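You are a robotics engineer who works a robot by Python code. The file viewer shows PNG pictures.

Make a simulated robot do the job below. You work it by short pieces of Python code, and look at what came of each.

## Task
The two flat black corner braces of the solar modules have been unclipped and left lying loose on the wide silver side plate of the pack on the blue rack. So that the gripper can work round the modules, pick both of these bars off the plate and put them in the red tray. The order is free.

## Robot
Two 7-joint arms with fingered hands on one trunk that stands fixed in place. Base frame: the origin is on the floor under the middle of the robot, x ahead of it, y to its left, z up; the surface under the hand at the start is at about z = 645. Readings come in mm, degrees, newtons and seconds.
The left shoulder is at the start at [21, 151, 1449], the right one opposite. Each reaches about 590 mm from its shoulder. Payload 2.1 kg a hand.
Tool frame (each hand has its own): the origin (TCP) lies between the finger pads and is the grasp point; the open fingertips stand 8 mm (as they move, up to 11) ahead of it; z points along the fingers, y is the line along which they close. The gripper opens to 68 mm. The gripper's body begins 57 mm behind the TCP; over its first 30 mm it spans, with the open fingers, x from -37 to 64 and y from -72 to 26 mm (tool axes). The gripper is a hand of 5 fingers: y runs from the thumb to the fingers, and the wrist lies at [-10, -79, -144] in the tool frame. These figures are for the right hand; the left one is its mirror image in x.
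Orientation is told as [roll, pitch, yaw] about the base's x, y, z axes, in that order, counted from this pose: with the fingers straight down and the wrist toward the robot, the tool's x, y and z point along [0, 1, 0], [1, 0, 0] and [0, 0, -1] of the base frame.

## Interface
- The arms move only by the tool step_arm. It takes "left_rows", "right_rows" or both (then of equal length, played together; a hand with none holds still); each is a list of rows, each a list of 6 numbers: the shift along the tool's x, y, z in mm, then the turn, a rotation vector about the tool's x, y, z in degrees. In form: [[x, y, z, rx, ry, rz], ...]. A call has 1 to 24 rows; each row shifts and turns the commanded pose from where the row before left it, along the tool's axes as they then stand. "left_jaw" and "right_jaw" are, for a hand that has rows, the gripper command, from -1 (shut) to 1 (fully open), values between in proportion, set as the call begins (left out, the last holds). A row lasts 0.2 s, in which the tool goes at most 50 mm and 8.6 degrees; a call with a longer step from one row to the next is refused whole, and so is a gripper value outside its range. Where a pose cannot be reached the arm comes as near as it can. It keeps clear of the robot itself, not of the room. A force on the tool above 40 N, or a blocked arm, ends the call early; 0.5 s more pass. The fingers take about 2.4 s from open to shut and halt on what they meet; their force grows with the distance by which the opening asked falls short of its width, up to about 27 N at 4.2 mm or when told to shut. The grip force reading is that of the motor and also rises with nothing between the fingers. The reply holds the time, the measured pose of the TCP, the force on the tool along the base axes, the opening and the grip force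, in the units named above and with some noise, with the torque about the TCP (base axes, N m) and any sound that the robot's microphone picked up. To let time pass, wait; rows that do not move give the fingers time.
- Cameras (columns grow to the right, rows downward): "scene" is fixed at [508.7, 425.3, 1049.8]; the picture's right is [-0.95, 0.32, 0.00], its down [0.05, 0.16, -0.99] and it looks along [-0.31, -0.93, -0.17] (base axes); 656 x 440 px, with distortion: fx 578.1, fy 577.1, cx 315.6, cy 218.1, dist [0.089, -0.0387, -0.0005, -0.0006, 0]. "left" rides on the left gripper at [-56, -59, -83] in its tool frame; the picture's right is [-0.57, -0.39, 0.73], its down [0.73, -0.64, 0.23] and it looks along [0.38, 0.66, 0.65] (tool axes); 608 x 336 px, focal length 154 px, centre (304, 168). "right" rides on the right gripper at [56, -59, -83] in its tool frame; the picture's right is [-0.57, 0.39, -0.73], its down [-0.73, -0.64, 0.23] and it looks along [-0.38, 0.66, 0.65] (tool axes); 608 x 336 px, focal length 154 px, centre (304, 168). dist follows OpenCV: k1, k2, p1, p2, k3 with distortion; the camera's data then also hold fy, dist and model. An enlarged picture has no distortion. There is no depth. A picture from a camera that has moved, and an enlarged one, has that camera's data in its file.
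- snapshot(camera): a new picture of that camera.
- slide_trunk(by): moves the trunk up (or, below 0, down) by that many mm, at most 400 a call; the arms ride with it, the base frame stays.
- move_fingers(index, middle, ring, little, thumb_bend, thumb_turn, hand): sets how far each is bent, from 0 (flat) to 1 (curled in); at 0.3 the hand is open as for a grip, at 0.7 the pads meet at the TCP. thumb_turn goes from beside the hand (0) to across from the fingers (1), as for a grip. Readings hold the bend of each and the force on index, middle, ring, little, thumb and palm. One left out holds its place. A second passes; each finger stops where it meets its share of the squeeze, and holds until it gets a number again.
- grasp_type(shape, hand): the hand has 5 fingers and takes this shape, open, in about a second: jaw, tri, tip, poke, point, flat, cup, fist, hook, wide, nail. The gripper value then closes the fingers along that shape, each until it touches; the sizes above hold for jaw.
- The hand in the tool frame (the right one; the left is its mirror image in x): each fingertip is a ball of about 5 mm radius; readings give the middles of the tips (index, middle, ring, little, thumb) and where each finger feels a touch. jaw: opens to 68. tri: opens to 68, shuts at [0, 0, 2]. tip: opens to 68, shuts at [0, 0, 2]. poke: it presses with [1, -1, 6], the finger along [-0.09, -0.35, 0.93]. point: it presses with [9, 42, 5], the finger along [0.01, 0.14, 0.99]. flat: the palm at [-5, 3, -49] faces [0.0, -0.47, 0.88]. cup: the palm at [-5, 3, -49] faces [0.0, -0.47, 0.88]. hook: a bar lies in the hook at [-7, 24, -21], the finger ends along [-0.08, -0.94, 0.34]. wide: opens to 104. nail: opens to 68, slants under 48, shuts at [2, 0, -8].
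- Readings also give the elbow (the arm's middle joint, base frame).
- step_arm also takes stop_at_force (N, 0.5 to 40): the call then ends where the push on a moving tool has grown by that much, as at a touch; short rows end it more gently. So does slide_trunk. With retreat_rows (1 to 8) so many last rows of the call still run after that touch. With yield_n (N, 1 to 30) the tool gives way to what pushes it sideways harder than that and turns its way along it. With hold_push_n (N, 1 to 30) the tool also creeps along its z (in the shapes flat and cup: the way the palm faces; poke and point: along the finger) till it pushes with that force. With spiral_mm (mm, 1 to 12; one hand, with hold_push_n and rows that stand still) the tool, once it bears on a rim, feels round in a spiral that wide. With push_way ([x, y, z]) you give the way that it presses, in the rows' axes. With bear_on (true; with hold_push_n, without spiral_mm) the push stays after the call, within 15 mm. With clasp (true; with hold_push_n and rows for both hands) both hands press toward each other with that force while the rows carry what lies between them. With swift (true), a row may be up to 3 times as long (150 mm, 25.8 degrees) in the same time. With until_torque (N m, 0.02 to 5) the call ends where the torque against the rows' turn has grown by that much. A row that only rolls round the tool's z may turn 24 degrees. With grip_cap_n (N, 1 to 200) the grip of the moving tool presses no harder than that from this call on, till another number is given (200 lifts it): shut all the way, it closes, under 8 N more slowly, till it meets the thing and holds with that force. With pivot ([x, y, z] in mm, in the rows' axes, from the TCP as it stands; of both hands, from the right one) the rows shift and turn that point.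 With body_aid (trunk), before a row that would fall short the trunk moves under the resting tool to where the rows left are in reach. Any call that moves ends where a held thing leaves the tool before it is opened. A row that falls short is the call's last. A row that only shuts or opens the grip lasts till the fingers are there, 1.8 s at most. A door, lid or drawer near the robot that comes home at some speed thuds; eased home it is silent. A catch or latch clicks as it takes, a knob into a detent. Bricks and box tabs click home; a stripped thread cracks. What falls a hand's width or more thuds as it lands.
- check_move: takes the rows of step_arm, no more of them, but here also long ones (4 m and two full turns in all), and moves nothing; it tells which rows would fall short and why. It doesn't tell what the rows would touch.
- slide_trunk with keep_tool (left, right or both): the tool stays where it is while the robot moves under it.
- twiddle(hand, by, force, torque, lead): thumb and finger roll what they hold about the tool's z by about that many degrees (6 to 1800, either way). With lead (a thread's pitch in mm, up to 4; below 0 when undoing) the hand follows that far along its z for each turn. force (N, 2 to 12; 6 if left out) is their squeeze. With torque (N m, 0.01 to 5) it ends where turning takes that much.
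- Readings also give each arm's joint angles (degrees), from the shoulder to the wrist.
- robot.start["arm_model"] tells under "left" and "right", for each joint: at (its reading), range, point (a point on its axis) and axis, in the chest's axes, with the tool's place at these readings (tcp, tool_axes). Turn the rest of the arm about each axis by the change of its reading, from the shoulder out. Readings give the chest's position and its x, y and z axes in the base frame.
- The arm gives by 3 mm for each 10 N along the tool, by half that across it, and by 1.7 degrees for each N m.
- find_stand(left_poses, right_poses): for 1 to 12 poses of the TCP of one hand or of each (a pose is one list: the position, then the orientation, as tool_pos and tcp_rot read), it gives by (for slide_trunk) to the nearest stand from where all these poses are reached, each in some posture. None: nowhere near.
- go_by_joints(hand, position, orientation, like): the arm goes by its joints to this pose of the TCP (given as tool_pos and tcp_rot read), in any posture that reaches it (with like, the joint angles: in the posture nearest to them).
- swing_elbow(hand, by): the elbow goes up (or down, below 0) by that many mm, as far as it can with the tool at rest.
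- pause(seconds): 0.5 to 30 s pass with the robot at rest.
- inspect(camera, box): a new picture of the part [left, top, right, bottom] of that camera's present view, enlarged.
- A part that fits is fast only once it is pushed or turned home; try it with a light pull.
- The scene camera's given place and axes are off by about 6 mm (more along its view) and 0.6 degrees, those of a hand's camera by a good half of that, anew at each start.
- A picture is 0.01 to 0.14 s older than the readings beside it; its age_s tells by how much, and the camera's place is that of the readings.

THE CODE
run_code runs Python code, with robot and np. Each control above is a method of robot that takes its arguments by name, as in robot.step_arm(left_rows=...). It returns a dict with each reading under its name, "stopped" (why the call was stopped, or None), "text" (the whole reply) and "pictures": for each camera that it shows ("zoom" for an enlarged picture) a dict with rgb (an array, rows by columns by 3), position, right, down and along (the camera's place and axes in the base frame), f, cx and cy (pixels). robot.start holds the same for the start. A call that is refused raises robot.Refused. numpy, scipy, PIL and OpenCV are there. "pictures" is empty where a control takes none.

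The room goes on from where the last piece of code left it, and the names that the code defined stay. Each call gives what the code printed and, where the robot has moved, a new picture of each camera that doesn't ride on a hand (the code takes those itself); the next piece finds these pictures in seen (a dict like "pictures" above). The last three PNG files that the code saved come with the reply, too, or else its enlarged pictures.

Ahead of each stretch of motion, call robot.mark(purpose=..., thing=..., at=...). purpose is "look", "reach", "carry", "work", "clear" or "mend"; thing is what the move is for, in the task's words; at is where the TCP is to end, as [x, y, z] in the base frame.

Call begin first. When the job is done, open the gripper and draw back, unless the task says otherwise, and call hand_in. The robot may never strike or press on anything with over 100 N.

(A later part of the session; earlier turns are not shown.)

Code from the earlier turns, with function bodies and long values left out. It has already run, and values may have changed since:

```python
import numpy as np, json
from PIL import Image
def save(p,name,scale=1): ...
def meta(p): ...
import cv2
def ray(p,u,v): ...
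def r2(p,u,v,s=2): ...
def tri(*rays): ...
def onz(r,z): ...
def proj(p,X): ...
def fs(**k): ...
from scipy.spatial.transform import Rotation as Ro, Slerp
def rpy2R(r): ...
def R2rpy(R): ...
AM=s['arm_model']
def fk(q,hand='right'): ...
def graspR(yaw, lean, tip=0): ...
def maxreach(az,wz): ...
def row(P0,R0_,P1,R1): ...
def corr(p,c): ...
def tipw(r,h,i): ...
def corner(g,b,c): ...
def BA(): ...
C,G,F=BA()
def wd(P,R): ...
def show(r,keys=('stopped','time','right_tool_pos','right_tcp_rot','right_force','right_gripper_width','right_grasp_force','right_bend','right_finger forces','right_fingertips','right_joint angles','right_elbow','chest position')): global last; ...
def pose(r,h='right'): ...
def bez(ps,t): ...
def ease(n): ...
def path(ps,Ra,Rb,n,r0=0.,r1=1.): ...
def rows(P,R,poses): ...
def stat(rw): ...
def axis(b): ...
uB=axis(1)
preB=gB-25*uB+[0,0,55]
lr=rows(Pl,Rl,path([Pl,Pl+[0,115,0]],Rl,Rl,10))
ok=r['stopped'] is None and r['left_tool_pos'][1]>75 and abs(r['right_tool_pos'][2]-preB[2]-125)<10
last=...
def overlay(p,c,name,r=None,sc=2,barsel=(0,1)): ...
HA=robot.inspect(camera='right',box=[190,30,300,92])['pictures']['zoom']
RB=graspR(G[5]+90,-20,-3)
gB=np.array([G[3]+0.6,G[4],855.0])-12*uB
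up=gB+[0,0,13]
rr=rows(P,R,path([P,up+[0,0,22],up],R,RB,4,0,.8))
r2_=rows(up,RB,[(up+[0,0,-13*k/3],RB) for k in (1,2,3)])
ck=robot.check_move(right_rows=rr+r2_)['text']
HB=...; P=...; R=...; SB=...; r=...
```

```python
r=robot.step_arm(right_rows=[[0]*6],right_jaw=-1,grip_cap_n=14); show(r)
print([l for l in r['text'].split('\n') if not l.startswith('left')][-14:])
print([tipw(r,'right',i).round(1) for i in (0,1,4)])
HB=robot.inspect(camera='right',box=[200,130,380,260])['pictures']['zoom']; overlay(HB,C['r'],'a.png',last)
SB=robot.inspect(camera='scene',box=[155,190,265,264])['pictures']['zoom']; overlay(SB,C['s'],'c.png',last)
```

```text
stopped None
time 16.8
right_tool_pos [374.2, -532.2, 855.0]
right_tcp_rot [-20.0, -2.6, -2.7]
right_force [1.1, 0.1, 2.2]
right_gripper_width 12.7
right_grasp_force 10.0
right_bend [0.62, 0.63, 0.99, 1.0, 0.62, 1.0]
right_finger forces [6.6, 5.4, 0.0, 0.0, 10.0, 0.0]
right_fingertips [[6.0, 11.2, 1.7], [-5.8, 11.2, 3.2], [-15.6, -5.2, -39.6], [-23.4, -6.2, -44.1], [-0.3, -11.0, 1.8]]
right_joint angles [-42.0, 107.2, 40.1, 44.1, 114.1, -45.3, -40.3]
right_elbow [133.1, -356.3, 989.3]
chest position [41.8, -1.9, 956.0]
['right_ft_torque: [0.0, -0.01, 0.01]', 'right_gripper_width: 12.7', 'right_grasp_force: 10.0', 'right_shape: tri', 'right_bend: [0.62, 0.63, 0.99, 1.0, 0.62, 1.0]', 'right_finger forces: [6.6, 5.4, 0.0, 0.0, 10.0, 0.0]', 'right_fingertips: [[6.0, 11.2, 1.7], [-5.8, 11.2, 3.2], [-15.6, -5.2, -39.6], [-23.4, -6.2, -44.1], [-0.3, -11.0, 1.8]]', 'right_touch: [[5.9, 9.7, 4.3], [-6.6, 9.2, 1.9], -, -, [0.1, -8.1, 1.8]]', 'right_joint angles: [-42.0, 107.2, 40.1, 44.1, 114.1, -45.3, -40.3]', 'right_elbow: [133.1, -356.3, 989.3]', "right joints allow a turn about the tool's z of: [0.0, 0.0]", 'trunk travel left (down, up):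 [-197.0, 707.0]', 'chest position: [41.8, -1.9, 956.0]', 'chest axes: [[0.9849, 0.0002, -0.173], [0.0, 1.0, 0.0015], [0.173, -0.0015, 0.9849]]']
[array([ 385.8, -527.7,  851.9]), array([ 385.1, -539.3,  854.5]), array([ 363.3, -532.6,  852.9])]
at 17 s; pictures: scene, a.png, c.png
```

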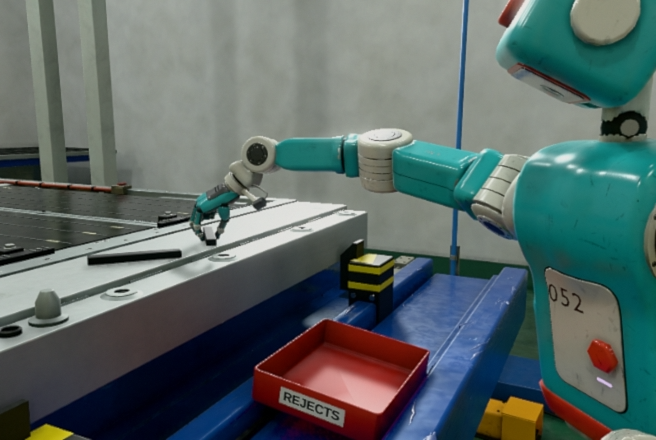

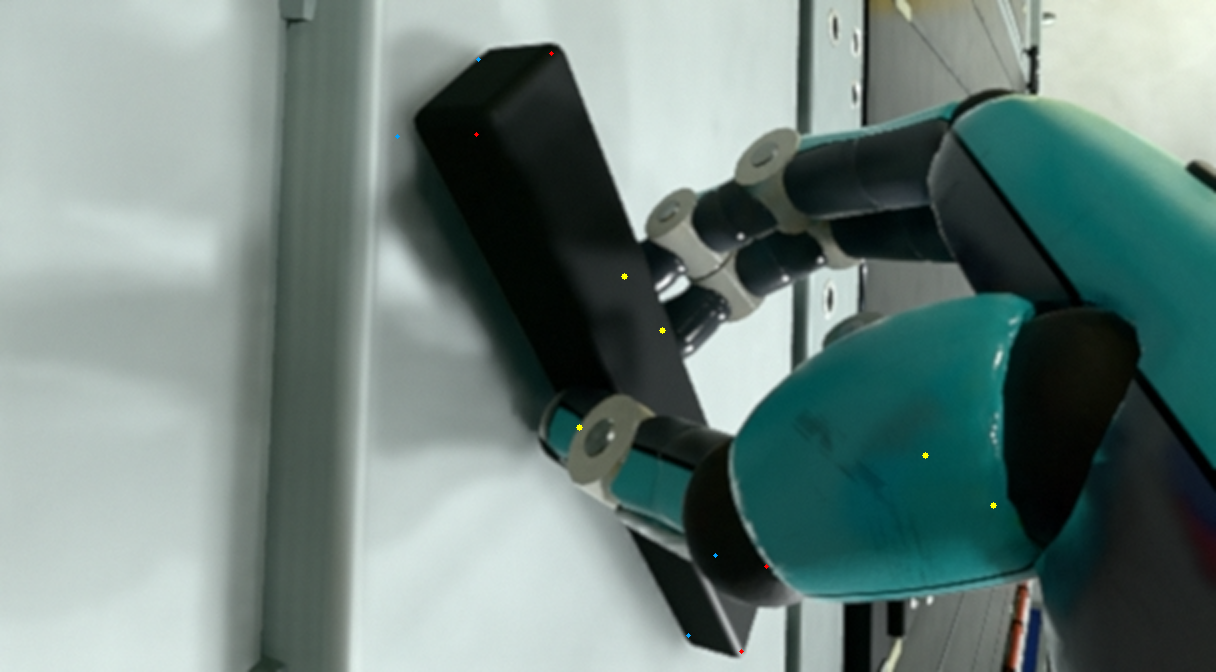

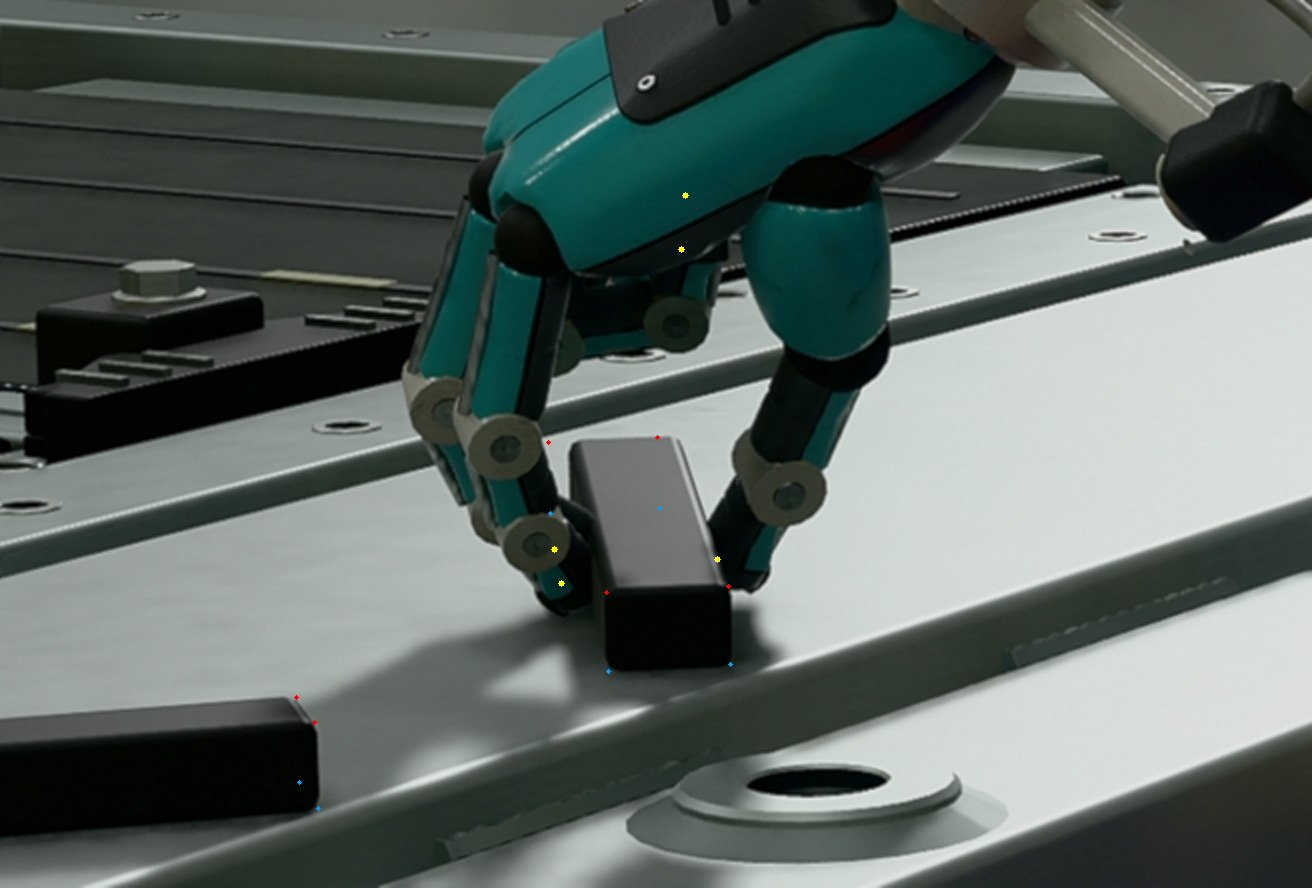

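```python
rg=last; Pg,Rg=pose(rg)
SH=np.array(rg['chest position'])+np.array(rg['chest axes']).T@np.array(AM['right']['point'][1]); print(SH)
cs=[F[k] for k in ('c1','c2','c3','c4')]
t1=(cs[0]-cs[1])+(cs[3]-cs[2]); t1[2]=0; t1/=np.linalg.norm(t1)
t2=(cs[0]-cs[3])+(cs[1]-cs[2]); t2-=t1*(t1@t2); t2/=np.linalg.norm(t2)
tn=np.cross(t2,t1); T0=np.mean(cs,0)-38*tn; print(t1,t2,tn,T0)
Rt=Ro.align_vectors([tn],[[0,0,1]])[0].as_matrix()
E2=np.array([1,-1,0])/2**.5
def carry(Pg,Rg,b,dyaw,a_,b_,n=16,hov=12):
    Q=Rt@Ro.from_euler('z',dyaw,degrees=True).as_matrix()
    c0=np.array([G[3*b],G[3*b+1],G[9]])
    Pp=T0+a_*t1+b_*t2+Q@(Pg-c0); Rp=Q@Rg
    Ph=Pp+tn*hov
    p1=Pg+[0,0,95]-25*axis(b); p2=np.r_[Ph[:2]+35*E2[:2],960]; p3=Ph+[0,0,80]+10*E2
    ps=path([Pg,p1,p2,p3,Ph],Rg,Rp,n,.08,.85)
    loc=[Rg.T@(corner(G,b,(i,j,0))-Pg) for i in(-1,0,1) for j in(-1,1)]
    dense=path([Pg,p1,p2,p3,Ph],Rg,Rp,80,.08,.85)
    cl=1e9;cw=1e9
    for k,(p,R) in enumerate(dense):
        for l in loc:
            X=p+R@l
            if k>12: cl=min(cl,np.hypot(max(0,545-X@E2),max(0,X[2]-848)))
            d=X-T0
            if d@tn<50: cw=min(cw,107-abs(d@t1),86-abs(d@t2))
    w=[wd(p,R) for p,R in dense]
    return ps,Pp,Rp,dict(pack=round(cl),wall=round(cw),wmin=round(min(w)),wmax=round(max(w)))
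for cand in [(-39,35,-5),(-39,45,-10),(-39,20,35),(51,-45,0),(35,-45,5),(20,-45,10),(0,-40,20)]:
    ps,Pp,Rp,info=carry(Pg,Rg,1,*cand); rr=rows(Pg,Rg,ps+[(Pp,Rp)])
    print(cand,Pp.round(),info,stat(rr),robot.check_move(right_rows=rr)['text'].split('\n')[0])
```

```text
[  60.5996  -150.39695  952.9827 ]
[0.70314288 0.71104859 0.        ] [ 0.70538515 -0.69754241  0.12596182] [-0.08956498  0.08856916  0.99203509] [ 220.85346907 -293.86562802  676.62766659]
(-39, 35, -5) [ 250. -256.  683.] {'pack': 35, 'wall': 15, 'wmin': 155, 'wmax': 410} (17, np.float64(40.9), np.float64(4.2)) right hand would fall short: row 10, 11, 12, 13, 14, 15 (row 10: joint 4 at its end (1 is at the shoulder); short by 30.0 mm and 3.0 degrees; another posture of the arm reaches the last pose; with body_aid the robot looks for a place from which the rows are in reach)
(-39, 45, -10) [ 253. -245.  683.] {'pack': 35, 'wall': 5, 'wmin': 156, 'wmax': 410} (17, np.float64(42.0), np.float64(4.2)) right hand would fall short: row 10, 11, 12, 13, 14, 15 (row 10: joint 4 at its end (1 is at the shoulder); short by 31.0 mm and 3.0 degrees; another posture of the arm reaches the last pose; with body_aid the robot looks for a place from which the rows are in reach)
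(-39, 20, 35) [ 268. -294.  689.] {'pack': 35, 'wall': 30, 'wmin': 180, 'wmax': 410} (17, np.float64(36.6), np.float64(4.2)) every row is in reach
(51, -45, 0) [ 180. -317.  683.] {'pack': 35, 'wall': 18, 'wmin': 204, 'wmax': 410} (17, np.float64(39.9), np.float64(5.5)) every row is in reach
(35, -45, 5) [ 186. -318.  683.] {'pack': 35, 'wall': 13, 'wmin': 184, 'wmax': 410} (17, np.float64(39.4), np.float64(3.8)) every row is in reach
(20, -45, 10) [ 192. -320.  684.] {'pack': 35, 'wall': 12, 'wmin': 167, 'wmax': 410} (17, np.float64(38.8), np.float64(2.3)) right hand would fall short: row 11, 12, 13 (row 11: joint 4 at its end (1 is at the shoulder); short by 31.0 mm and 2.0 degrees; another posture of the arm reaches the last pose; with body_aid the robot looks for a place from which the rows are in reach)
(0, -40, 20) [ 207. -323.  686.] {'pack': 35, 'wall': 12, 'wmin': 153, 'wmax': 410} (17, np.float64(37.6), np.float64(0.8)) right hand would fall short: row 10, 11, 12, 13, 14 (row 10: joint 4 at its end (1 is at the shoulder); short by 11.0 mm and 0.0 degrees; another posture of the arm reaches the last pose; with body_aid the robot looks for a place from which the rows are in reach)
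at 17 s; pictures: scene
```

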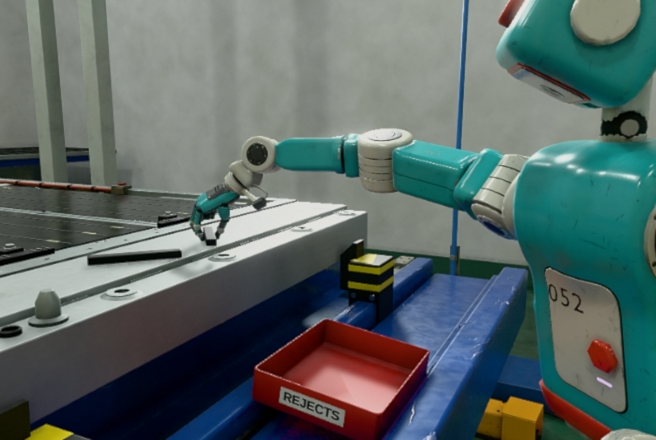

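```python
uA=axis(0); RA=graspR(G[2]-90,20,-7); gA=np.array([G[0],G[1]+1,856.])-12*uA
print(wd(gA,RA))
for cand in [(49,-60,0),(49,-65,5),(49,60,5),(60,55,5)]:
    ps,Pp,Rp,info=carry(Pg,Rg,1,*cand); rr=rows(Pg,Rg,ps+[(Pp,Rp)])
    print('B',cand,Pp.round(),info,stat(rr),robot.check_move(right_rows=rr)['text'].split('\n')[0][:170])
for cand in [(43,25,40),(43,25,48),(43,-20,40),(-47,45,5),(-47,20,5),(-47,0,5),(-35,40,8),(-25,45,10),(-10,45,15),(70,15,20),(90,10,15),(133,0,0)]:
    ps,Pp,Rp,info=carry(gA,RA,0,*cand); rr=rows(Pg,Rg,[(gA-25*uA+[0,0,50],RA),(gA,RA)]+ps+[(Pp,Rp)])
    print('A',cand,Pp.round(),info,robot.check_move(right_rows=rr)['text'].split('\n')[0][:170])
```

```text
404.9042556108834
B (49, -60, 0) [ 169. -327.  683.] {'pack': 35, 'wall': 18, 'wmin': 210, 'wmax': 410} (17, np.float64(40.0), np.float64(5.3)) every row is in reach
B (49, -65, 5) [ 169. -334.  683.] {'pack': 35, 'wall': 13, 'wmin': 216, 'wmax': 410} (17, np.float64(39.5), np.float64(5.3)) every row is in reach
B (49, 60, 5) [ 257. -245.  683.] {'pack': 35, 'wall': 13, 'wmin': 170, 'wmax': 410} (17, np.float64(41.8), np.float64(5.3)) right hand would fall short: row 11, 12 (row 11: joint 4 at its end (1 is at the shoulder); short by 25.0 mm and 3.0 degrees; another posture of the arm reaches the last 
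B (60, 55, 5) [ 252. -250.  683.] {'pack': 35, 'wall': 13, 'wmin': 186, 'wmax': 410} (17, np.float64(41.4), np.float64(6.5)) every row is in reach
A (43, 25, 40) [ 257. -311.  690.] {'pack': 35, 'wall': 19, 'wmin': 167, 'wmax': 405} right hand would fall short: row 12, 13, 14, 15, 16, 17 (row 12: joint 4 at its end (1 is at the shoulder); short by 7.0 mm and 1.0 degrees; another posture of the arm re
A (43, 25, 48) [ 262. -317.  691.] {'pack': 35, 'wall': 19, 'wmin': 174, 'wmax': 405} right hand would fall short: row 13, 14 (row 13: joint 4 at its end (1 is at the shoulder); short by 22.0 mm and 3.0 degrees; another posture of the arm reaches the last 
A (43, -20, 40) [ 225. -343.  690.] {'pack': 35, 'wall': 24, 'wmin': 176, 'wmax': 405} right hand would fall short: row 13 (row 13: joint 4 at its end (1 is at the shoulder); short by 24.0 mm and 3.0 degrees; another posture of the arm reaches the last pose
A (-47, 45, 5) [ 247. -256.  684.] {'pack': 35, 'wall': 7, 'wmin': 215, 'wmax': 405} right hand would fall short: row 11, 12, 13, 14, 15, 16, 17, 18, 19 (row 11: joint 7 at its end (1 is at the shoulder); short by 25.0 mm and 3.0 degrees; another posture 
A (-47, 20, 5) [ 230. -273.  684.] {'pack': 35, 'wall': 7, 'wmin': 199, 'wmax': 405} right hand would fall short: row 11, 12, 13, 14, 15, 16, 17, 18, 19 (row 11: joint 6, 7 at its end (1 is at the shoulder); short by 18.0 mm and 2.0 degrees; another postu
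A (-47, 0, 5) [ 216. -288.  684.] {'pack': 35, 'wall': 7, 'wmin': 188, 'wmax': 405} right hand would fall short: row 11, 12, 13, 14, 15, 16, 17, 18, 19 (row 11: joint 6, 7 at its end (1 is at the shoulder); short by 13.0 mm and 2.0 degrees; another postu
A (-35, 40, 8) [ 244. -263.  685.] {'pack': 35, 'wall': 4, 'wmin': 193, 'wmax': 405} right hand would fall short: row 11, 12, 13, 14, 15, 16, 17, 18, 19 (row 11: joint 6, 7 at its end (1 is at the shoulder); short by 4.0 mm and 0.0 degrees; another postur
A (-25, 45, 10) [ 248. -263.  685.] {'pack': 35, 'wall': 4, 'wmin': 181, 'wmax': 405} right hand would fall short: row 12, 13, 14, 15, 16, 17, 18, 19 (row 12: joint 6, 7 at its end (1 is at the shoulder); short by 25.0 mm and 2.0 degrees; another posture o
A (-10, 45, 15) [ 251. -269.  686.] {'pack': 35, 'wall': 6, 'wmin': 162, 'wmax': 405} right hand would fall short: row 12, 13, 14, 15, 16, 17, 18, 19 (row 12: joint 4, 7 at its end (1 is at the shoulder); short by 9.0 mm and 0.0 degrees; another posture of
A (70, 15, 20) [ 240. -307.  688.] {'pack': 35, 'wall': 20, 'wmin': 187, 'wmax': 405} every row is in reach
A (90, 10, 15) [ 237. -308.  688.] {'pack': 35, 'wall': 9, 'wmin': 214, 'wmax': 405} every row is in reach
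A (133, 0, 0) [ 228. -302.  687.] {'pack': 35, 'wall': 13, 'wmin': 263, 'wmax': 405} every row is in reach
at 17 s; pictures: scene
```

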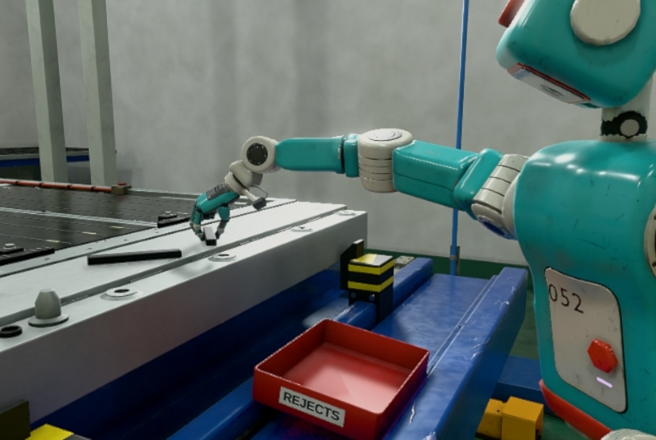

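```python
ps,Pp,Rp,info=carry(Pg,Rg,1,47,-55,0,n=18); rr=rows(Pg,Rg,ps)
ck=robot.check_move(right_rows=rr)['text'].split('\n')[0]; print(info,stat(rr),ck,Pp,'cam',Pp+Rp@[56,-59,-83], proj(corr(SB,C['s']),Pg+Rg@[56,-59,-83])*2)
if ck.startswith('every'):
    robot.mark(purpose='carry',thing='flat black corner brace (first) to the red tray',at=list(map(float,Pp)))
    r=robot.step_arm(right_rows=rr); show(r); print(r['text'].split('time:')[0],ps[-1][0],R2rpy(Rp))
    H=robot.snapshot(camera='right')['pictures']['right']; save(H,'h.png',2)
    ST=robot.inspect(camera='scene',box=[240,280,480,440])['pictures']['zoom']; save(ST,'st.png',2)
```

```text
{'pack': 35, 'wall': 18, 'wmin': 204, 'wmax': 410} (18, np.float64(35.5), np.float64(4.5)) every row is in reach [ 173.1117279  -323.03279782  682.53195787] cam [  67.87999274 -303.57315958  727.84866997] [1165.9764957   220.19590711]
stopped None
time 21.4
right_tool_pos [171.8, -323.0, 694.5]
right_tcp_rot [-27.2, -2.8, 44.5]
right_force [-0.2, 0.3, -1.1]
right_gripper_width 12.9
right_grasp_force 10.3
right_bend [0.63, 0.63, 1.0, 1.0, 0.62, 1.0]
right_finger forces [3.7, 5.2, 0.0, 0.0, 9.0, 0.0]
right_fingertips [[4.4, 11.3, 1.9], [-6.4, 11.5, 2.6], [-16.8, -2.7, -43.7], [-23.6, -2.9, -47.3], [-0.3, -11.0, 1.8]]
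right_joint angles [-23.1, 3.6, 66.2, 127.5, 74.6, -86.4, -93.9]
right_elbow [-52.1, -188.4, 765.9]
chest position [39.9, -1.7, 959.6]
 [ 172.03694819 -321.96996792  694.43637894] [-27.24328044  -2.70779314  44.63582981]
at 21 s; pictures: scene, h.png, st.png
```

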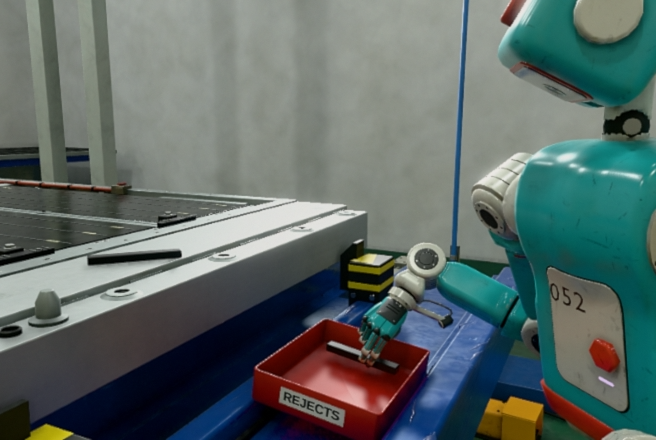

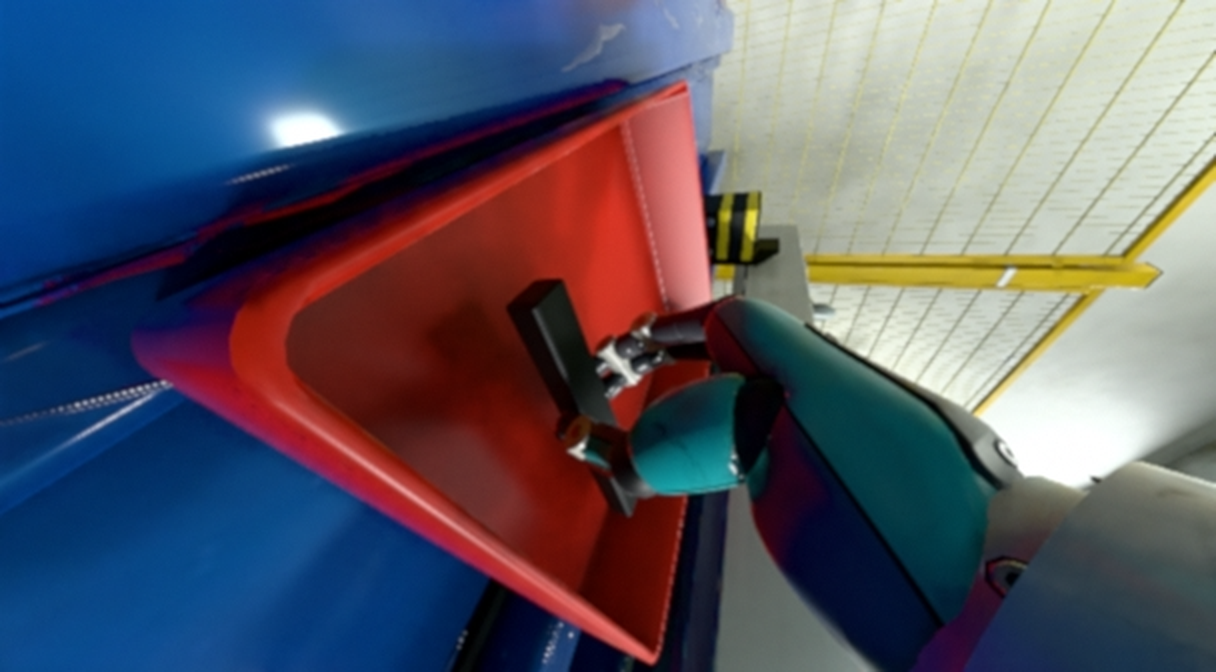

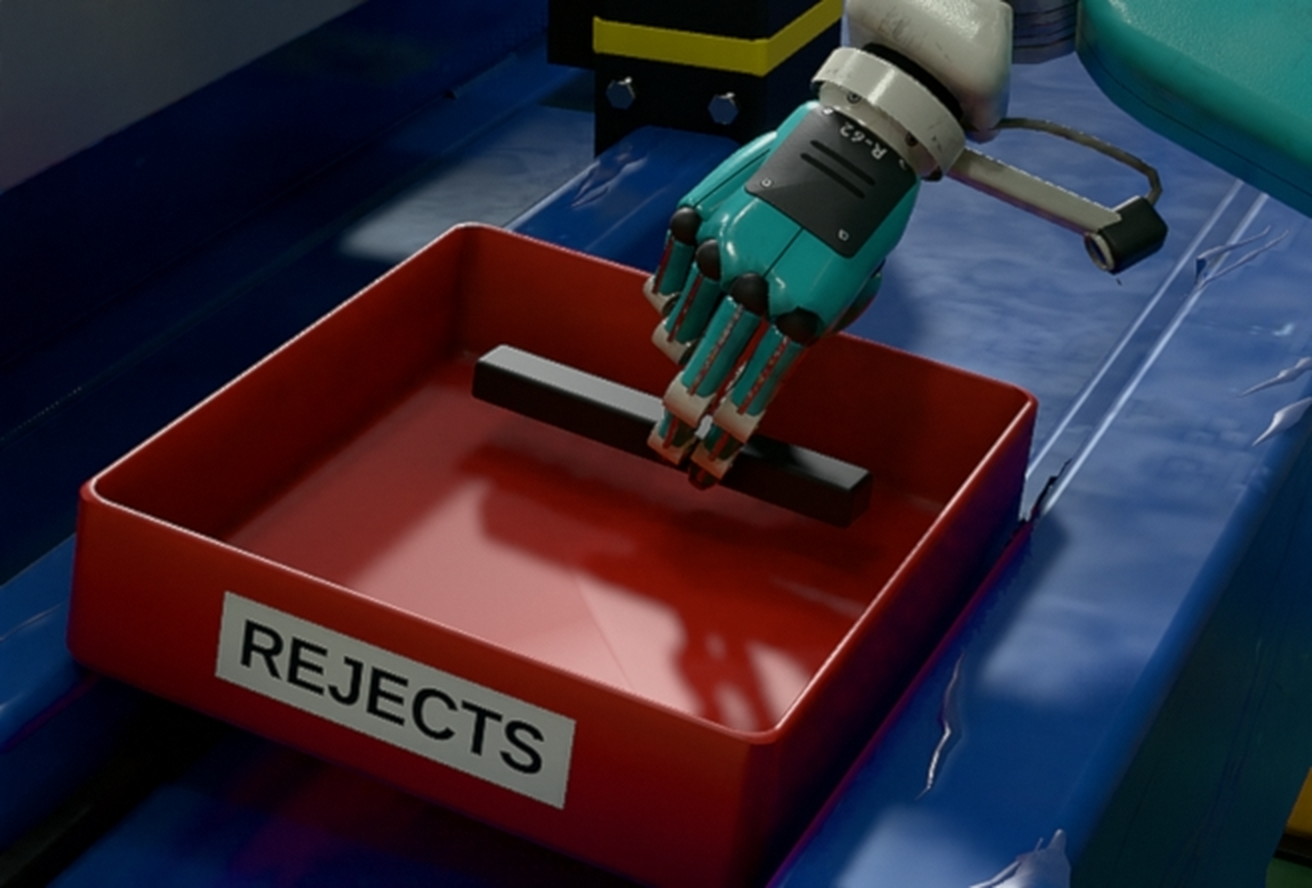

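```python
P,R=pose(last)
r=robot.step_arm(right_rows=rows(P,R,[(P-tn*d,R) for d in (5,9,12,14,16,18,20)]),stop_at_force=2.5); show(r); print(r['text'].split('time:')[0],(pose(r)[0]-Pp)@tn)
ST=robot.inspect(camera='scene',box=[300,300,470,414])['pictures']['zoom']; save(ST,'st.png',2)
```

```text
stopped stopped in row 6 (right hand): the force on the tool changed by as much as was asked; the commanded pose now lies on the row's line, as far along as the tool got
time 23.1
right_tool_pos [173.5, -322.4, 681.0]
right_tcp_rot [-27.3, -2.9, 44.4]
right_force [0.1, -0.1, -0.2]
right_gripper_width 13.0
right_grasp_force 10.8
right_bend [0.64, 0.63, 1.0, 1.0, 0.62, 1.0]
right_finger forces [4.7, 5.5, 0.0, 0.0, 10.1, 0.0]
right_fingertips [[6.3, 11.1, 1.9], [-6.4, 11.5, 2.6], [-16.8, -2.7, -43.7], [-23.6, -2.9, -47.3], [-0.3, -11.0, 1.8]]
right_joint angles [-21.7, 2.3, 65.1, 124.8, 72.8, -85.7, -97.1]
right_elbow [-44.7, -184.7, 765.4]
chest position [39.2, 0.2, 957.1]
 -1.4984851717123209
at 23 s; pictures: scene, st.png
```

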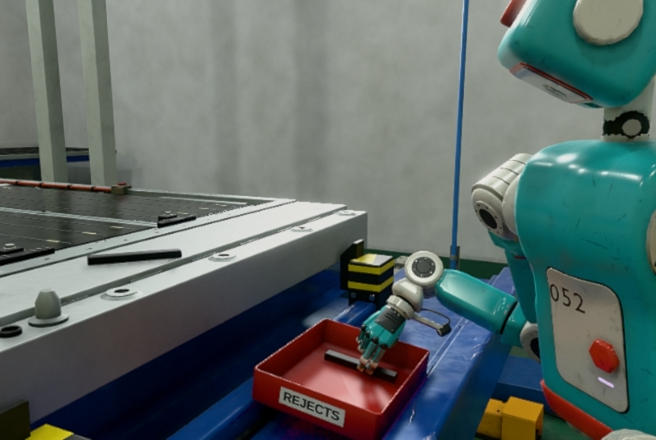

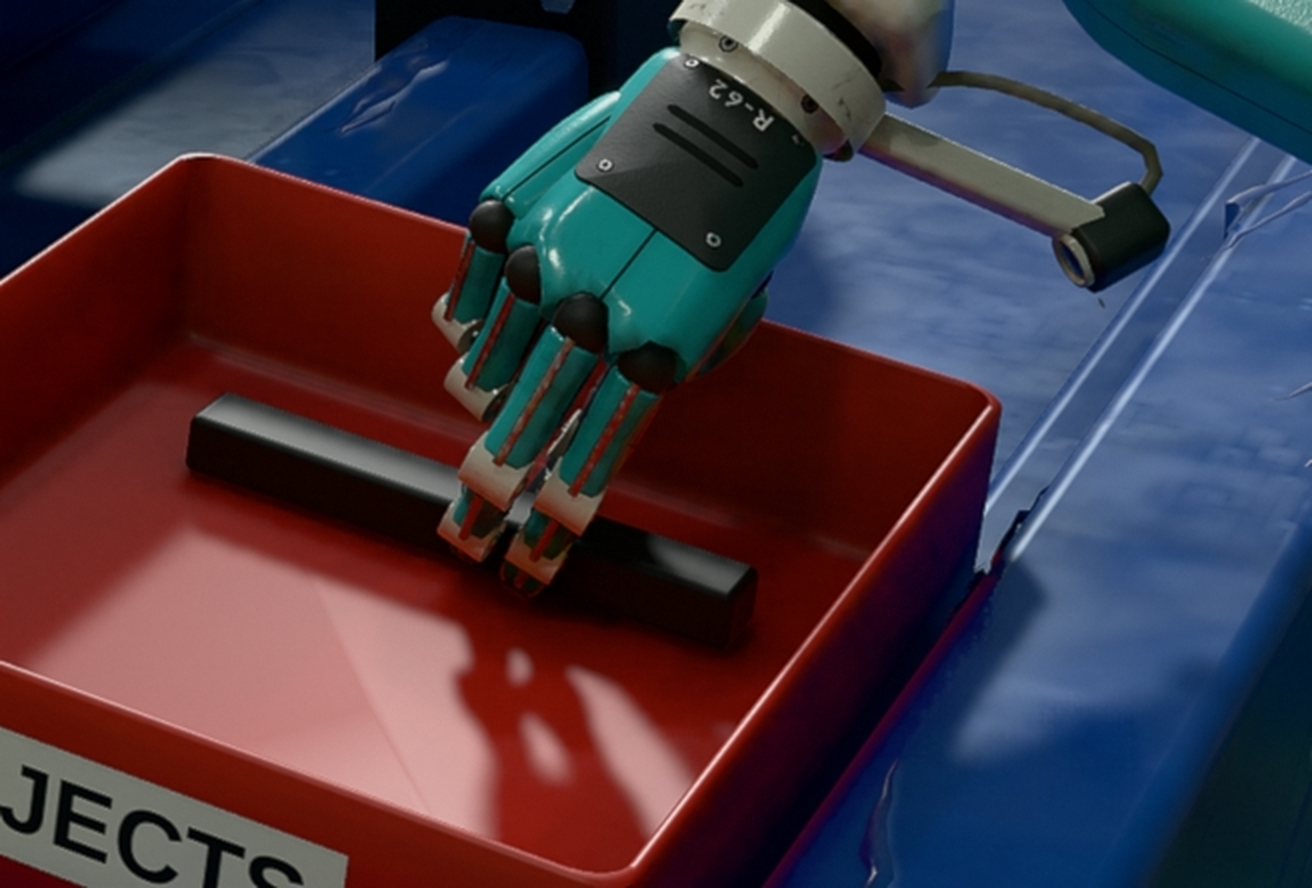

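```python
P,R=pose(last); out=P+[0,0,75]+22*E2
robot.mark(purpose='clear',thing='flat black corner brace (first) in the red tray',at=list(map(float,out)))
r=robot.step_arm(right_rows=[[0]*6],right_jaw=-0.05); show(r,('stopped','right_tool_pos','right_force','right_gripper_width','right_finger forces','right_fingertips'))
P,R=pose(last)
RA=graspR(G[2]-90,16.5,-5.5); gA=np.array([G[0]+.5,G[1]+1,856.2])-14*uA; upA=gA+[0,0,16]; print(wd(gA,RA),wd(upA,RA))
p_out=[(bez([P,P+tn*40,out],t),R) for t in (.12,.38,.7,1)]
sl=Slerp([0,1],Ro.from_matrix([R,RA])); print(np.degrees(Ro.from_matrix(R.T@RA).magnitude()))
n=21; tt=np.arange(1,n+1)/n
w=np.ones(n); w[0]=.5; w[-3:]=[.7,.3,0]; rt=np.cumsum(w)/w.sum()
wp=np.interp(tt,[0,.1,.45,.8,1],[.6,1,1,.55,.2]); pt=np.cumsum(wp)/wp.sum()
cp=[out,out+[35,-30,130],np.array([330,-400,990.]),upA-25*uA+[0,0,75],upA]
p_go=[(bez(cp,a),sl(min(1,b)).as_matrix()) for a,b in zip(pt,rt)]
for p,R_ in p_go: print(p.round(),round(p@E2),round(wd(p,R_)),R2rpy(R_).round(),(p+R_@[56,-59,-83]).round())
print(stat(rows(out,R,p_go)),robot.check_move(right_rows=rows(P,R,p_out[1::2]+p_go+[(gA,RA)]))['text'])
```

```text
stopped None
right_tool_pos [173.4, -322.4, 681.1]
right_force [0.4, -0.4, 0.1]
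right_gripper_width 32.7
right_finger forces [0.1, 0.1, 0.0, 0.0, 0.0, 0.1]
right_fingertips [[5.9, 19.8, 2.5], [-6.0, 21.6, 3.6], [-15.8, -5.1, -37.2], [-23.9, -5.5, -41.0], [-0.3, -22.2, 1.9]]
411.6668167577444 413.16245857629974
133.83254244872884
[ 197. -344.  781.] 382 217 [-27.  -4.  41.] [  93. -319.  826.]
[ 209. -351.  811.] 396 216 [-25.  -7.  34.] [ 107. -317.  855.]
[ 225. -359.  839.] 413 218 [-24.  -9.  27.] [ 126. -315.  882.]
[ 242. -366.  864.] 430 224 [-22. -11.  20.] [ 149. -313.  907.]
[ 262. -374.  886.] 450 233 [-19. -13.  13.] [ 174. -312.  930.]
[ 283. -381.  904.] 470 245 [-17. -15.   6.] [ 202. -311.  950.]
[ 306. -388.  919.] 490 259 [-14. -16.  -1.] [ 232. -311.  966.]
[ 329. -394.  929.] 511 274 [-11. -17.  -9.] [ 263. -312.  978.]
[ 352. -400.  936.] 532 289 [ -8. -18. -16.] [ 295. -314.  988.]
[ 375. -406.  938.] 552 305 [ -5. -18. -24.] [ 327. -315.  993.]
[ 395. -411.  937.] 570 320 [ -2. -18. -31.] [ 356. -318.  995.]
[ 413. -414.  933.] 585 334 [  1. -18. -39.] [ 384. -320.  995.]
[ 429. -417.  927.] 598 347 [  4. -17. -46.] [ 409. -324.  993.]
[ 442. -420.  920.] 609 360 [  6. -16. -54.] [ 432. -327.  989.]
[ 453. -422.  912.] 618 372 [  9. -14. -61.] [ 451. -332.  985.]
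[ 462. -423.  903.] 625 382 [ 11. -12. -68.] [ 469. -337.  981.]
[ 468. -424.  895.] 631 393 [ 13. -10. -75.] [ 483. -343.  977.]
[ 473. -424.  887.] 635 402 [ 15.  -8. -82.] [ 495. -349.  973.]
[ 477. -424.  881.] 637 409 [ 16.  -6. -87.] [ 503. -354.  970.]
[ 479. -424.  876.] 639 412 [ 17.  -5. -89.] [ 507. -356.  966.]
[ 480. -424.  872.] 640 413 [ 17.  -5. -89.] [ 509. -356.  962.]
(21, np.float64(33.0), np.float64(7.2)) every row is in reach
right fingertips at the last pose, as now bent (base frame): [[487.0, -443.0, 857.0], [476.0, -445.0, 853.0], [454.0, -416.0, 886.0], [445.0, -415.0, 887.0], [480.0, -402.0, 852.0]]
at 25 s; pictures: scene
```

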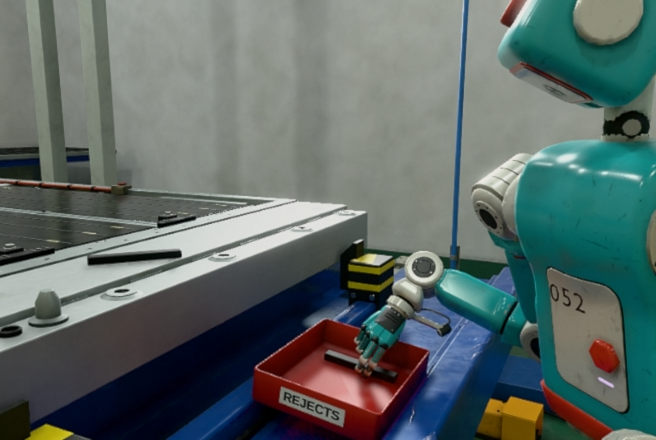

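```python
cp=[out,out+[35,-30,120],np.array([325,-400,965.]),upA-25*uA+[0,0,60],upA]
p_go=[(bez(cp,a),sl(min(1,b)).as_matrix()) for a,b in zip(pt,rt)]
ck=robot.check_move(right_rows=rows(P,R,p_out[1::2]+p_go+[(gA,RA)]))['text'].split('\n')[0]; print(ck,[(round(p@E2),round(p[2])) for p,_ in p_go])
if ck.startswith('every'):
    r=robot.step_arm(right_rows=rows(P,R,p_out)); show(r,('stopped','right_tool_pos','right_force'))
    if r['stopped'] is None:
        robot.mark(purpose='reach',thing='flat black corner brace (second)',at=list(map(float,gA)))
        r=robot.step_arm(right_rows=rows(*pose(r),p_go)); show(r); print(r['text'].split('time:')[0],upA,R2rpy(RA))
        HB=robot.inspect(camera='right',box=[200,130,400,270])['pictures']['zoom']; overlay(HB,C['r'],'a.png',last,barsel=(0,))
        SB=robot.inspect(camera='scene',box=[78,195,198,276])['pictures']['zoom']; overlay(SB,C['s'],'c.png',last,barsel=(0,))
```

```text
every row is in reach [(382, 779), (396, 806), (412, 831), (430, 854), (449, 874), (469, 891), (489, 904), (510, 914), (531, 920), (551, 923), (569, 922), (584, 920), (598, 915), (609, 910), (618, 904), (625, 897), (631, 890), (634, 884), (637, 879), (639, 875), (640, 872)]
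stopped None
right_tool_pos [190.6, -338.7, 754.7]
right_force [-0.1, 0.1, -0.2]
stopped None
time 31.2
right_tool_pos [477.9, -422.3, 872.1]
right_tcp_rot [16.3, -5.4, -88.8]
right_force [0.0, 0.2, 0.0]
right_gripper_width 32.7
right_grasp_force 0.2
right_bend [0.52, 0.51, 0.96, 0.96, 0.5, 1.0]
right_finger forces [0.0, 0.0, 0.1, 0.0, 0.1, 0.1]
right_fingertips [[5.9, 19.8, 2.5], [-6.0, 21.6, 3.6], [-15.8, -5.1, -37.2], [-24.1, -4.8, -41.6], [-0.3, -22.2, 1.9]]
right_joint angles [-55.2, 139.6, 38.8, 42.8, 84.4, -64.7, 97.9]
right_elbow [226.4, -278.1, 1010.8]
chest position [41.8, -1.6, 956.9]
 [ 480.03703834 -424.36095746  872.2       ] [ 16.57213729  -5.27285305 -88.91223959]
at 31 s; pictures: scene, a.png, c.png
```

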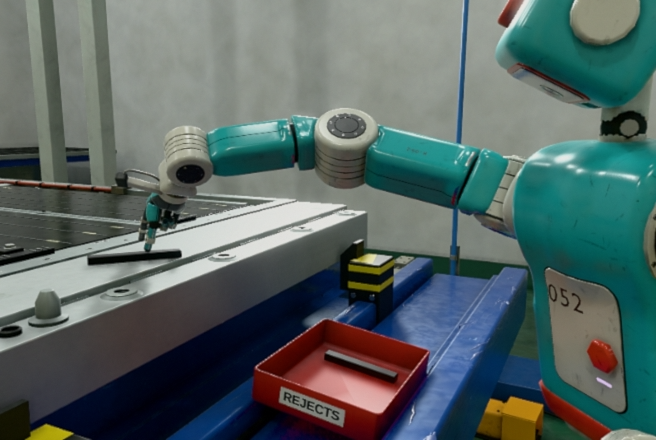

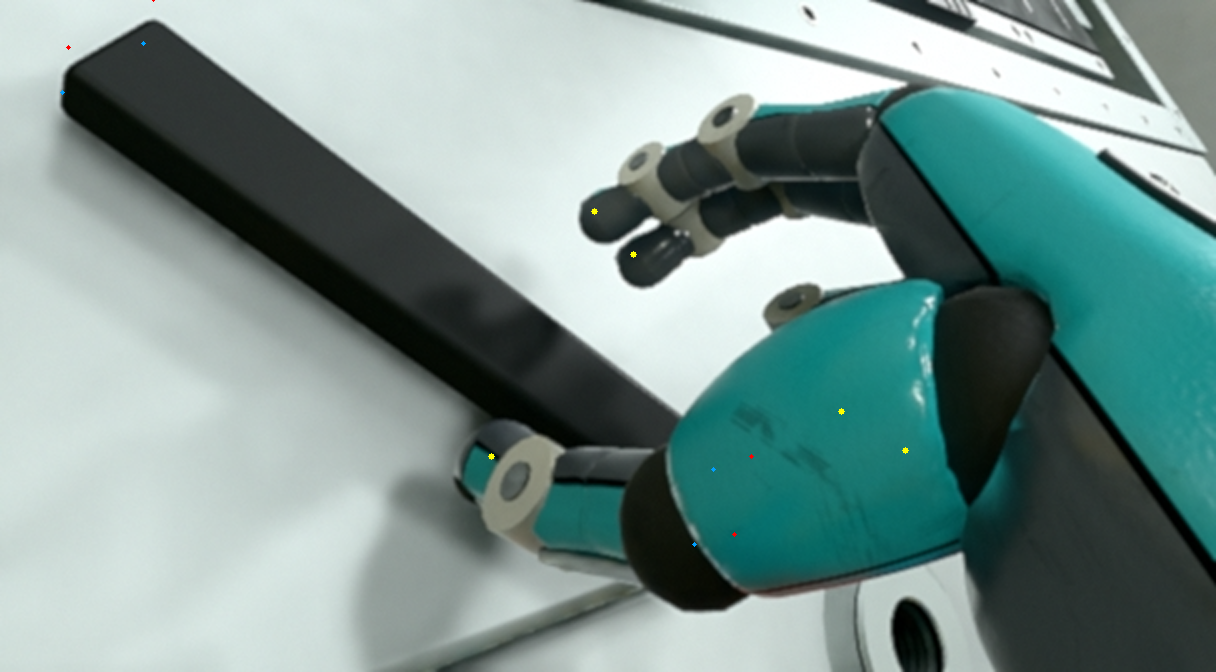

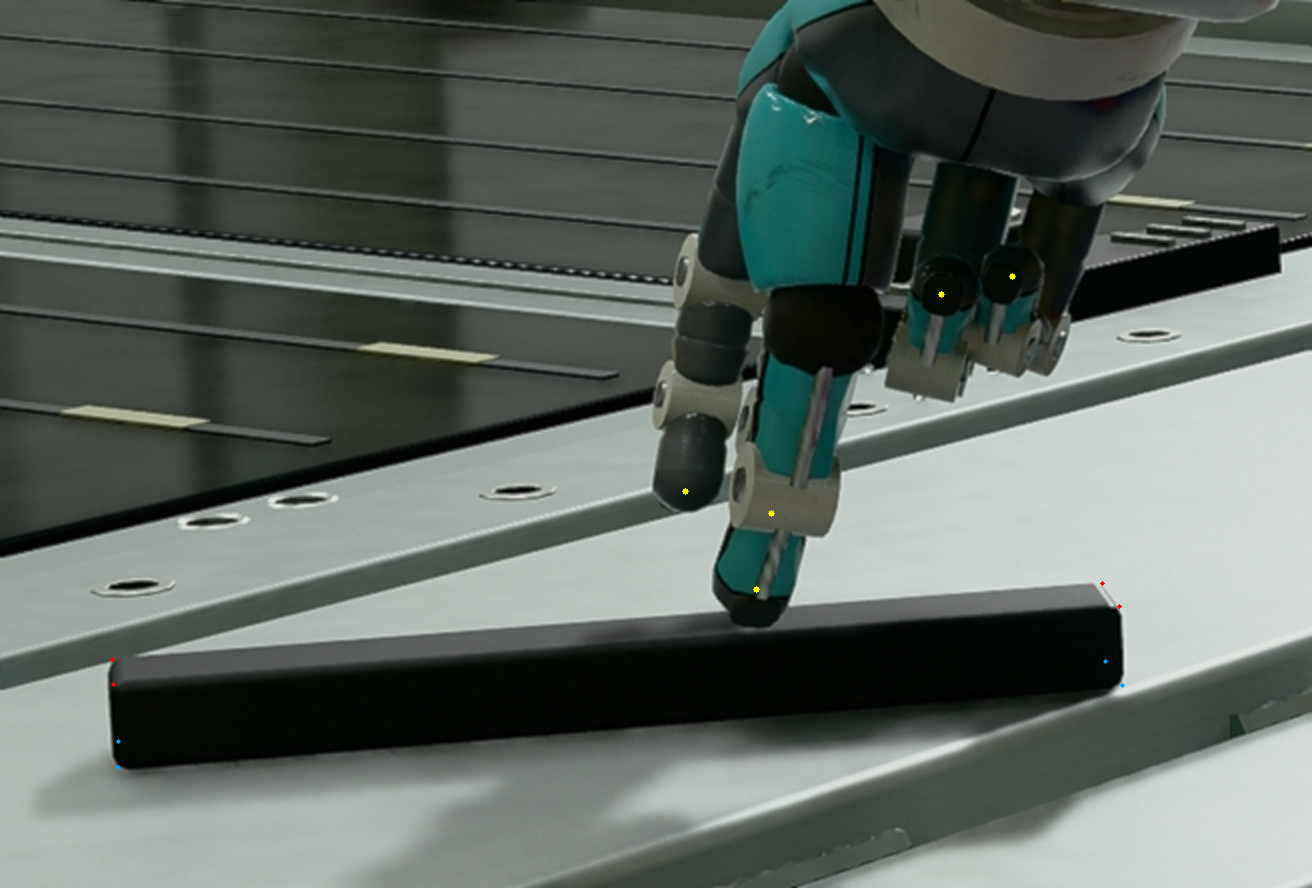

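```python
q=corr(HB,C['r']); vA=np.array([-uA[1],uA[0],0]); c0=np.array([G[0],G[1],0])
pts=[onz(r2(q,*u),858.3) for u in ((66,69),(155,17),(670,407))]+[onz(r2(q,*u),848) for u in ((62,108),(480,408))]
loc=[(round((X-c0)@uA,1),round((X-c0)@vA,1)) for X in pts]; print(loc)
dv=float(np.clip((loc[2][1]+loc[4][1])/2,-2.5,2.5))
gA=np.array([G[0],G[1],855.3])-14*uA+vA*dv*.8; print(dv,gA)
P,R=pose(last)
r=robot.step_arm(right_rows=rows(P,R,[(np.r_[P[:2]+(gA-P)[:2]*a,P[2]+(gA-P)[2]*b],RA) for a,b in ((.5,.3),(.9,.6),(1,.85),(1,1))]),stop_at_force=2.5); show(r)
print([tipw(r,'right',i).round(1) for i in (0,1,4)])
HB=robot.inspect(camera='right',box=[200,120,400,270])['pictures']['zoom']; overlay(HB,C['r'],'a.png',last,barsel=(0,))
SB=robot.inspect(camera='scene',box=[78,195,198,276])['pictures']['zoom']; overlay(SB,C['s'],'c.png',last,barsel=(0,))
```

```text
[(np.float64(60.5), np.float64(10.3)), (np.float64(60.5), np.float64(-5.1)), (np.float64(-43.3), np.float64(-5.3)), (np.float64(60.8), np.float64(9.9)), (np.float64(-15.5), np.float64(10.3))]
2.5 [ 479.44441997 -423.36310315  855.3       ]
stopped None
time 32.5
right_tool_pos [480.4, -423.6, 855.7]
right_tcp_rot [16.6, -5.5, -88.8]
right_force [-0.8, -0.1, 1.2]
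right_gripper_width 32.7
right_grasp_force 0.1
right_bend [0.52, 0.51, 0.96, 0.96, 0.5, 1.0]
right_finger forces [0.1, 0.0, 0.0, 0.1, 1.0, 0.0]
right_fingertips [[5.9, 19.8, 2.5], [-6.0, 21.6, 3.6], [-15.8, -5.1, -37.2], [-24.1, -4.8, -41.6], [-0.3, -22.2, 1.9]]
right_joint angles [-58.0, 139.6, 38.8, 42.1, 84.4, -62.6, 99.2]
right_elbow [227.8, -278.6, 1006.4]
chest position [41.5, -1.5, 957.0]
[array([ 487.2, -443.2,  856.9]), array([ 476.1, -445.7,  852.6]), array([ 480.2, -401.7,  851.7])]
at 32 s; pictures: scene, a.png, c.png
```

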